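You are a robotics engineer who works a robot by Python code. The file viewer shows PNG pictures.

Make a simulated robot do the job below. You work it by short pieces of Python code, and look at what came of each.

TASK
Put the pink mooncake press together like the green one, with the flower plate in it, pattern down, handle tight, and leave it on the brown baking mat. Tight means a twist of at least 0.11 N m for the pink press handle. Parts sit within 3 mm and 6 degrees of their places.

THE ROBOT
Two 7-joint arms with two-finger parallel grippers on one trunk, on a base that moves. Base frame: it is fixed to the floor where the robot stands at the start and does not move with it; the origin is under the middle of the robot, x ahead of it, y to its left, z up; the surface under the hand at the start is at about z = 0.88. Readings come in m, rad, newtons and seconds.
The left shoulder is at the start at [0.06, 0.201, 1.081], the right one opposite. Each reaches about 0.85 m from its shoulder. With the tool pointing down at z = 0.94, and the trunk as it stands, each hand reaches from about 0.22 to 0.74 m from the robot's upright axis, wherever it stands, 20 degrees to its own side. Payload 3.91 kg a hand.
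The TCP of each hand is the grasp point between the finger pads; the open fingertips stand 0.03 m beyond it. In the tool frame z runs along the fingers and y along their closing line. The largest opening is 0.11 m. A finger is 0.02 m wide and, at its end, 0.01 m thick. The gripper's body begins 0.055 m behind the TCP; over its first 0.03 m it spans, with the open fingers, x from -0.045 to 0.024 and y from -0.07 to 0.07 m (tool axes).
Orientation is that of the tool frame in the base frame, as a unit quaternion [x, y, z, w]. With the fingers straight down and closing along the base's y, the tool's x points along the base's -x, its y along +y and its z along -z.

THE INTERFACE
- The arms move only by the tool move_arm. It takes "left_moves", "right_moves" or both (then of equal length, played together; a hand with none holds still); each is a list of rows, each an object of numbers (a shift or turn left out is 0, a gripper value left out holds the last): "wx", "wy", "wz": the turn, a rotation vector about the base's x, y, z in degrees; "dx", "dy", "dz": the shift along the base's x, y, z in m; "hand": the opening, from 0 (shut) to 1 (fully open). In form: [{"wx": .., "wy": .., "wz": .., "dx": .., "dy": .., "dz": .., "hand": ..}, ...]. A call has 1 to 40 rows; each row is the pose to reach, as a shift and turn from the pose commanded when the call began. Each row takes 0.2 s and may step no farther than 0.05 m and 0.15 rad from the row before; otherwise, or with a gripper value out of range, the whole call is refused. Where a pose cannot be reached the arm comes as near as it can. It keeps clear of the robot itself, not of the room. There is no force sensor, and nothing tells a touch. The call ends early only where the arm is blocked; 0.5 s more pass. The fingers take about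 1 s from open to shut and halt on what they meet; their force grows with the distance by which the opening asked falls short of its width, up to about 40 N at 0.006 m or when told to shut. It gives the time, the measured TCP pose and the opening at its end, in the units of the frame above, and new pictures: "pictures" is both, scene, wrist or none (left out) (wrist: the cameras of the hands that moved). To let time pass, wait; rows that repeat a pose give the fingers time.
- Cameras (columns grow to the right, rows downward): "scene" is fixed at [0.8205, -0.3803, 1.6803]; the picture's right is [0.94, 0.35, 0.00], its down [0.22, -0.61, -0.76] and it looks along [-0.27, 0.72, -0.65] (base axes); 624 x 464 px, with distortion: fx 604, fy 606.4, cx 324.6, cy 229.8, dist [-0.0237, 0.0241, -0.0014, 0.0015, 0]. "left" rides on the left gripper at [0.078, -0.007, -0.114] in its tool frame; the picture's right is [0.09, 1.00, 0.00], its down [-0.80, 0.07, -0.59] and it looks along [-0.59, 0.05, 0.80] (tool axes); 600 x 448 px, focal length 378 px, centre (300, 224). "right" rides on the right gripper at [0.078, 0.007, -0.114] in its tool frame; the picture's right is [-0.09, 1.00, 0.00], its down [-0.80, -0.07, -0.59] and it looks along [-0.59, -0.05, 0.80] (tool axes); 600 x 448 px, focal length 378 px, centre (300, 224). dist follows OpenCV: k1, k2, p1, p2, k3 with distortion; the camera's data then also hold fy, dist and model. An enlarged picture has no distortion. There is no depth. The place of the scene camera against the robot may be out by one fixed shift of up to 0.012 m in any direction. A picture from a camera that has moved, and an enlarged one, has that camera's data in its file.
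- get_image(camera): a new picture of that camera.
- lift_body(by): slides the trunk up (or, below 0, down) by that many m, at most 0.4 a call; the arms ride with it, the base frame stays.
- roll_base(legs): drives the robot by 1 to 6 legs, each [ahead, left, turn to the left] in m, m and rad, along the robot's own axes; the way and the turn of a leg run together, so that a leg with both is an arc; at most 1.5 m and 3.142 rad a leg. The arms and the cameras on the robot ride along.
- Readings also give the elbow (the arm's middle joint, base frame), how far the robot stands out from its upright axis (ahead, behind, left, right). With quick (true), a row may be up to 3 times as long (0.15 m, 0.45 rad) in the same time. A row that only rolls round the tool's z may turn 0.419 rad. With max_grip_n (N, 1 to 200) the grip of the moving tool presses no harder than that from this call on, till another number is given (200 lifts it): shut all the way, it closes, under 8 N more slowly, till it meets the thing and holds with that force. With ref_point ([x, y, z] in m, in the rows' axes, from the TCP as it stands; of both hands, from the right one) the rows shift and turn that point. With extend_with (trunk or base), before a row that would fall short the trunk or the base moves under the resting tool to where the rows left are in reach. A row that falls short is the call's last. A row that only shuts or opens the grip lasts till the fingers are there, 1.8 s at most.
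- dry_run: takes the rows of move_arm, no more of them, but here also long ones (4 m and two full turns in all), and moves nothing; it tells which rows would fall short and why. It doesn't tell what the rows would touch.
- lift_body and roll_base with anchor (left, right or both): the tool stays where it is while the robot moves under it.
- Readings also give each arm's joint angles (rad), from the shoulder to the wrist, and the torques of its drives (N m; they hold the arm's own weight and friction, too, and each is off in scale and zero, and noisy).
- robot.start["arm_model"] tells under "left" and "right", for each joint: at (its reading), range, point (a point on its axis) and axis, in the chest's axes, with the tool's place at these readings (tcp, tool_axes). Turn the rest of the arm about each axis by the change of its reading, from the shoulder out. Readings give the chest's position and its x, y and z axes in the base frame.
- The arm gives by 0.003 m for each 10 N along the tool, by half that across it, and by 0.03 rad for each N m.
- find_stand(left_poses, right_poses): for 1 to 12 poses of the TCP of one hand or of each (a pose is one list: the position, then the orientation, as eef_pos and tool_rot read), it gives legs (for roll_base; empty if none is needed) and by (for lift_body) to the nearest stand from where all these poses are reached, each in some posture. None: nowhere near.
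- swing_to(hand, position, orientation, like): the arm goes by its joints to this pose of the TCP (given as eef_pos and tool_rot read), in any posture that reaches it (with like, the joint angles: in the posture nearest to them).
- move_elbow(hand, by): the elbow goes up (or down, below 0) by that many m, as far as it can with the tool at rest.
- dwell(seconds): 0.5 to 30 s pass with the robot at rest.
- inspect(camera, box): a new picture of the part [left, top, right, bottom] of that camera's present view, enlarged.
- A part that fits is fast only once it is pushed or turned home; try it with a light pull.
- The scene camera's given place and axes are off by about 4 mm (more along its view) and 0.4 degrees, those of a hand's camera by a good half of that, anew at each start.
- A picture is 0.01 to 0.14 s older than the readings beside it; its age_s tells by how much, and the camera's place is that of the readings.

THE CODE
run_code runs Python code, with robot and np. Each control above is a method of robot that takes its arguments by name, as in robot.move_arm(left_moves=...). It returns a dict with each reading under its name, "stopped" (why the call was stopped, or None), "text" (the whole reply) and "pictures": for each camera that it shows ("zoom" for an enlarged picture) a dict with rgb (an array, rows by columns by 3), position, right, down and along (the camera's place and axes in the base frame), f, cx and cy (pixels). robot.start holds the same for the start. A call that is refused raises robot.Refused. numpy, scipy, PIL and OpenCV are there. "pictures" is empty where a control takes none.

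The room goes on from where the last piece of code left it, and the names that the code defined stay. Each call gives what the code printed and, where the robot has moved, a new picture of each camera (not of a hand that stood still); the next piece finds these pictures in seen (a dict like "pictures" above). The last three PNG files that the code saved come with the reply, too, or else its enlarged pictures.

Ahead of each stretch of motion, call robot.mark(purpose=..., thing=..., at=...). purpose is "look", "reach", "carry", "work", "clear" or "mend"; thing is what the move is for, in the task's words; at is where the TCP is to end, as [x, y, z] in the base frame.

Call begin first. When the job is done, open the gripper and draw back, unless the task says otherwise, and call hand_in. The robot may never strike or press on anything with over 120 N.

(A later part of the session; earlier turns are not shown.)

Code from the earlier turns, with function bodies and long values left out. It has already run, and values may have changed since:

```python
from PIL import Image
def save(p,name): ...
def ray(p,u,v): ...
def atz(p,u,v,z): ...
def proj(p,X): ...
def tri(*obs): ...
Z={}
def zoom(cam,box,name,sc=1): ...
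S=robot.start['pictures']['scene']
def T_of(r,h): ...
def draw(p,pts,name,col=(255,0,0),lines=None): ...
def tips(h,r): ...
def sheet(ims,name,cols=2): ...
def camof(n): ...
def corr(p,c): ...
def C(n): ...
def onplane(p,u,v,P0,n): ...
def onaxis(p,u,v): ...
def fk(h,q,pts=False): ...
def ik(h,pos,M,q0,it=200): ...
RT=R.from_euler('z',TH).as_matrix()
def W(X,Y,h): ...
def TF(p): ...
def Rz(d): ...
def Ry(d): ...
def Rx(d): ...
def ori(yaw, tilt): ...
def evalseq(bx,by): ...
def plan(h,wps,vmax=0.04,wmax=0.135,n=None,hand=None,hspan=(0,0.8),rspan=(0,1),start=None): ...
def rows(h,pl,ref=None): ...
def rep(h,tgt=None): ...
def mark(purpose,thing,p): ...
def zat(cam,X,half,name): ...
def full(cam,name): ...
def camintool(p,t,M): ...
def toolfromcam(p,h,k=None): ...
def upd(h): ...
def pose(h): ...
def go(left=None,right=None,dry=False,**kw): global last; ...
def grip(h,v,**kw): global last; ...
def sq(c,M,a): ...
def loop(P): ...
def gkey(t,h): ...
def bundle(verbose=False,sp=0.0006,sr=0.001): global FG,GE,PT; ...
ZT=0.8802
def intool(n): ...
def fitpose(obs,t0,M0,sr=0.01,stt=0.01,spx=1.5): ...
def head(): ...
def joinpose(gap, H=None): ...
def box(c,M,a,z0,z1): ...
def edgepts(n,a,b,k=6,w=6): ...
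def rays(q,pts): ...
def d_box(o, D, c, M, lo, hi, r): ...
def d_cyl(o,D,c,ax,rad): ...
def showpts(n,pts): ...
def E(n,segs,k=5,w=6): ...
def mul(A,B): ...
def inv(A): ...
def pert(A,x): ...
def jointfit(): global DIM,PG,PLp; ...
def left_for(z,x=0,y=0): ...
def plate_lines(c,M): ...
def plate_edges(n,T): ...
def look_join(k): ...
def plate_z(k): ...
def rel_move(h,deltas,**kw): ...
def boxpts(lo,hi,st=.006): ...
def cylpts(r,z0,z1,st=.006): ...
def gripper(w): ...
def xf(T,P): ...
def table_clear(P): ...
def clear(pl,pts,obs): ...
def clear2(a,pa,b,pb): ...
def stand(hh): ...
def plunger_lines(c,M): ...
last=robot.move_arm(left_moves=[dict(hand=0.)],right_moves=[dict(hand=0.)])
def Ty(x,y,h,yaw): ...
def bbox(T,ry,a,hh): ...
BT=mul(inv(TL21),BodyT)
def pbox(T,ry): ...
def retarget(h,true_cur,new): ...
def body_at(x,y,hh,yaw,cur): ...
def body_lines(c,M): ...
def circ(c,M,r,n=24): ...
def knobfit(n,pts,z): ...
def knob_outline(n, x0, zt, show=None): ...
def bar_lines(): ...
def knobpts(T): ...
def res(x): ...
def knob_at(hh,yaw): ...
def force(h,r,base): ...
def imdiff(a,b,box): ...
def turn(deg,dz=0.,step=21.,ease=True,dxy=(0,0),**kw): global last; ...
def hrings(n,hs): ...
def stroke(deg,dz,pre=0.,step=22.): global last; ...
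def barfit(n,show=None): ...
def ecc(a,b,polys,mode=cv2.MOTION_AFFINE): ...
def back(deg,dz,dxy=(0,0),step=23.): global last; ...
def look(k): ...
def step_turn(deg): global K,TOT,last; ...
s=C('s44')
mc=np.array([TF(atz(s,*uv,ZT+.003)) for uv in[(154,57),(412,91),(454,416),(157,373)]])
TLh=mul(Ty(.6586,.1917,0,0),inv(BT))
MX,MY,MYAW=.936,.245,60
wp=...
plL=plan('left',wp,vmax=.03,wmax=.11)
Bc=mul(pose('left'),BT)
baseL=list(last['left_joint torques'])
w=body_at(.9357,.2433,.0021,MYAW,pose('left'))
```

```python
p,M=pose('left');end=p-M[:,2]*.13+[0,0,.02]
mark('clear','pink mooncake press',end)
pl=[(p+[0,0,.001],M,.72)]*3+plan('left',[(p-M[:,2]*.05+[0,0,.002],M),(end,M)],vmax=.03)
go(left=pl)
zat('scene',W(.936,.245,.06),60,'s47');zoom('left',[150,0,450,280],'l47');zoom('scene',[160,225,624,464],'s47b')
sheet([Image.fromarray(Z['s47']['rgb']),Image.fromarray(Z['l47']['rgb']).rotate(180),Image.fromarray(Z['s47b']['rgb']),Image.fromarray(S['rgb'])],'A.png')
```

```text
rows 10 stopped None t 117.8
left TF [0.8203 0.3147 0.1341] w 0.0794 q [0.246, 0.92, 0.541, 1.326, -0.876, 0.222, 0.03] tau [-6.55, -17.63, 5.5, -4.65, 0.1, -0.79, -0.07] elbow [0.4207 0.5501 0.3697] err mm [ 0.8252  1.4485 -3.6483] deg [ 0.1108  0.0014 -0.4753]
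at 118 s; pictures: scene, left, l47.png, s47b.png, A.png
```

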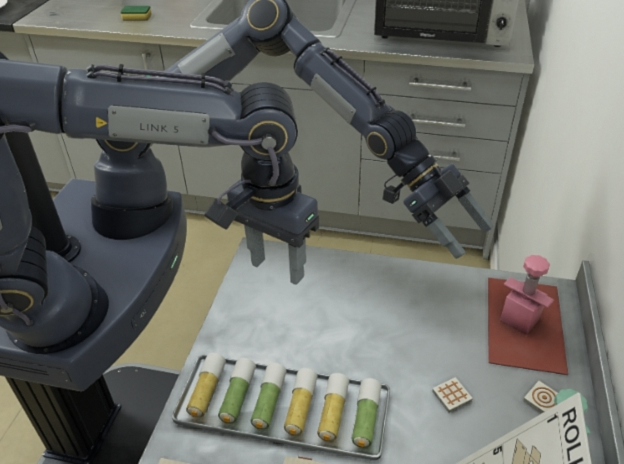

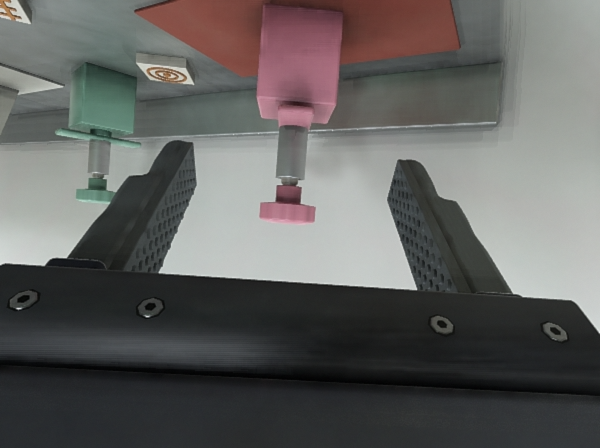

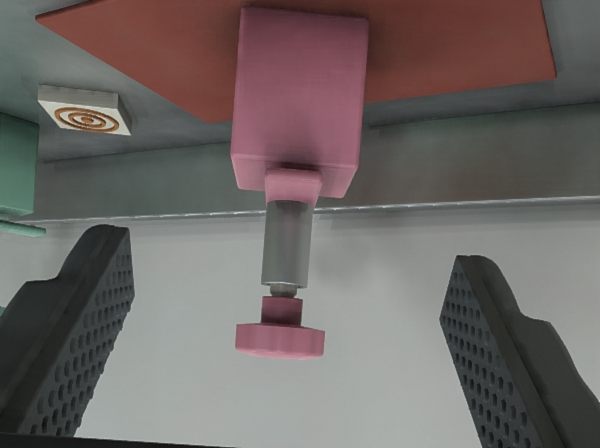

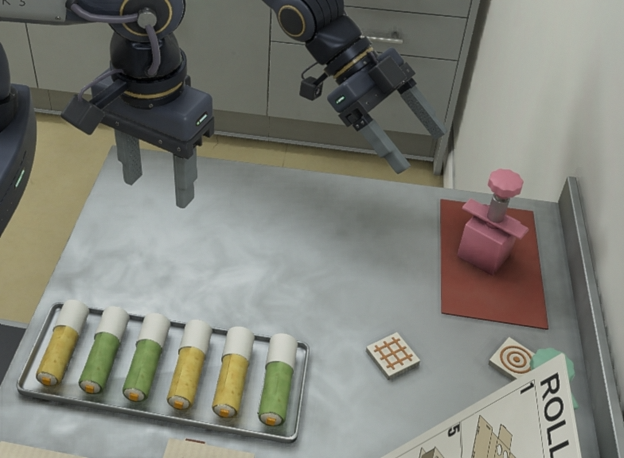

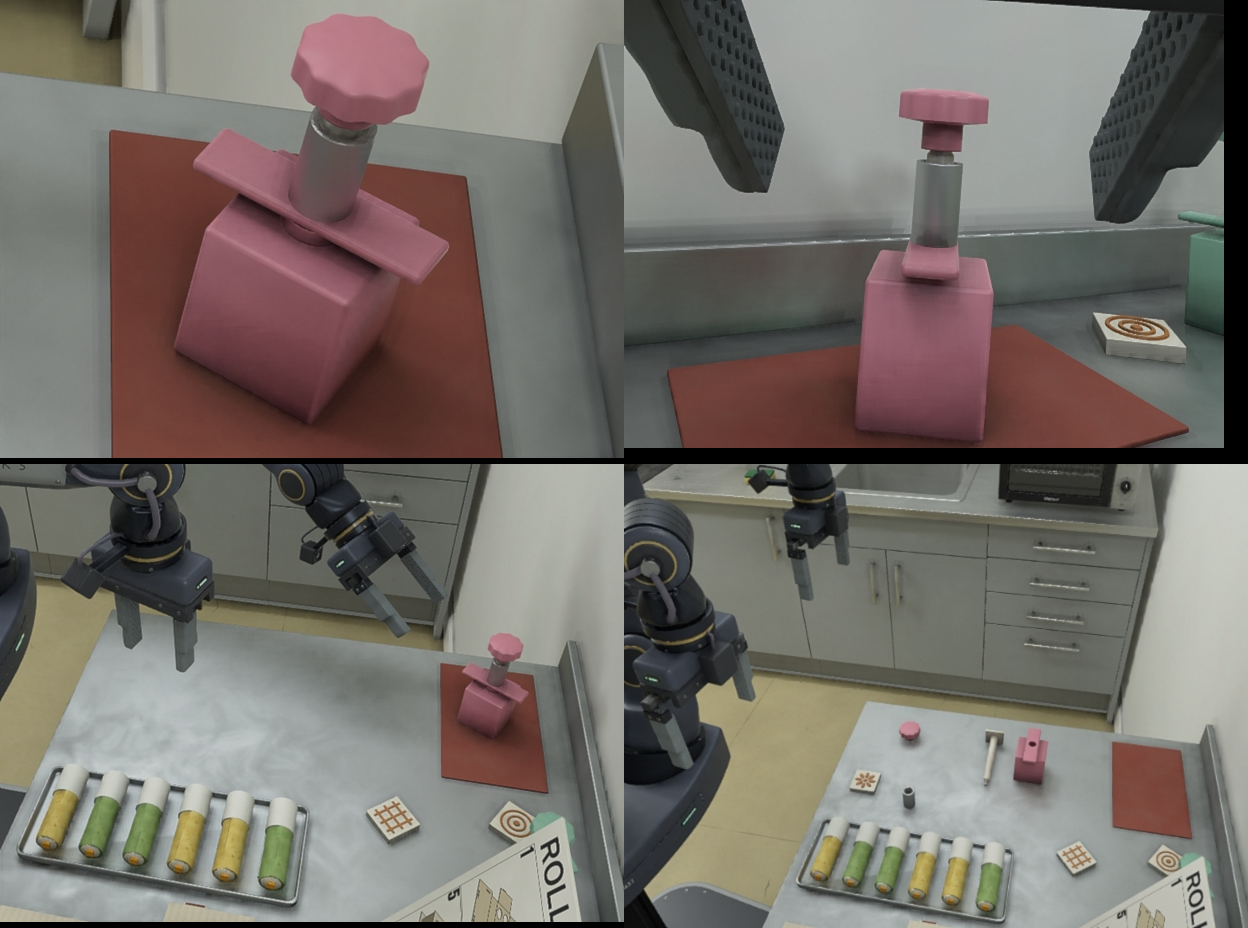

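```python
zoom('left',[240,145,340,230],'l48');zoom('left',[55,140,135,210],'l48g')
sheet([Image.fromarray(Z[n]['rgb']).rotate(180) for n in('l48','l48g')],'A.png')
```

```text
at 118 s; pictures: l48.png, l48g.png, A.png
```

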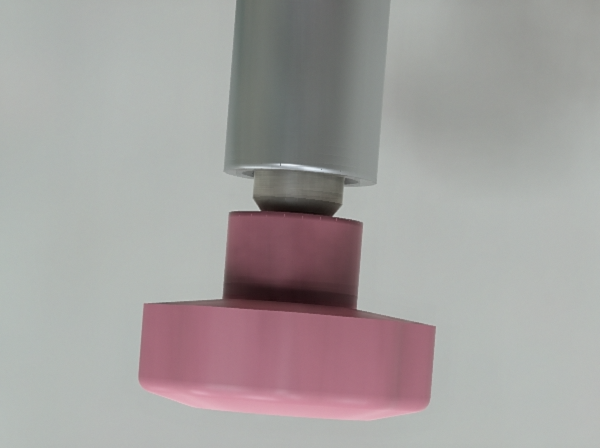

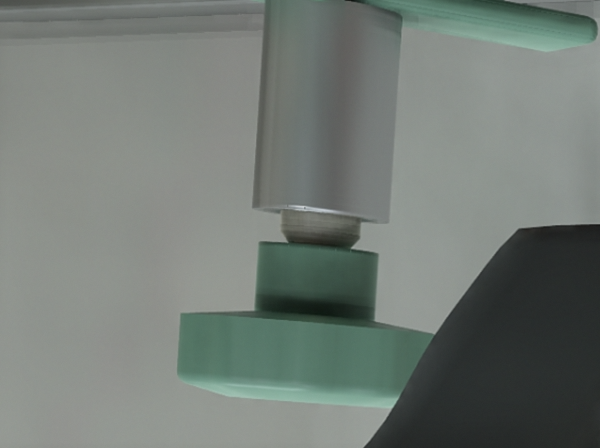

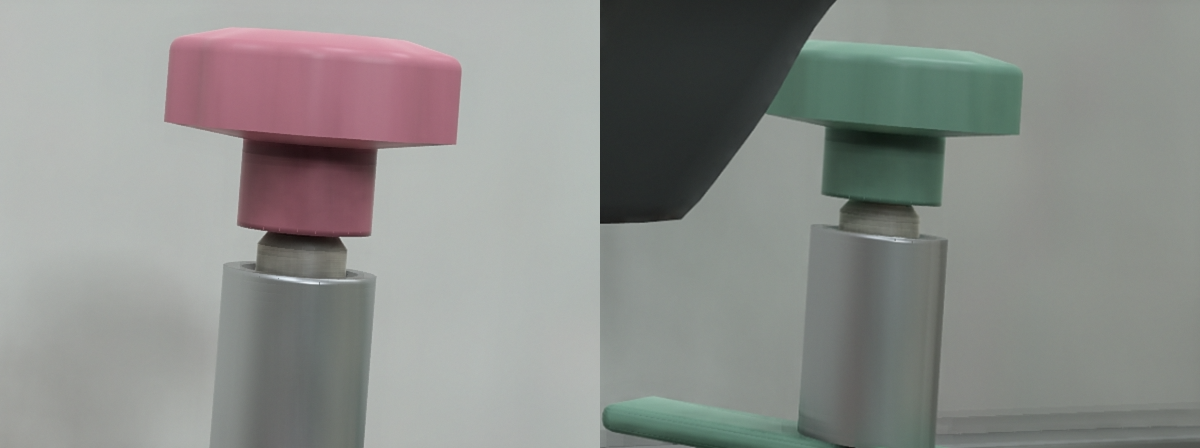

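Request:
hand_in()

```text
Handed in.
```

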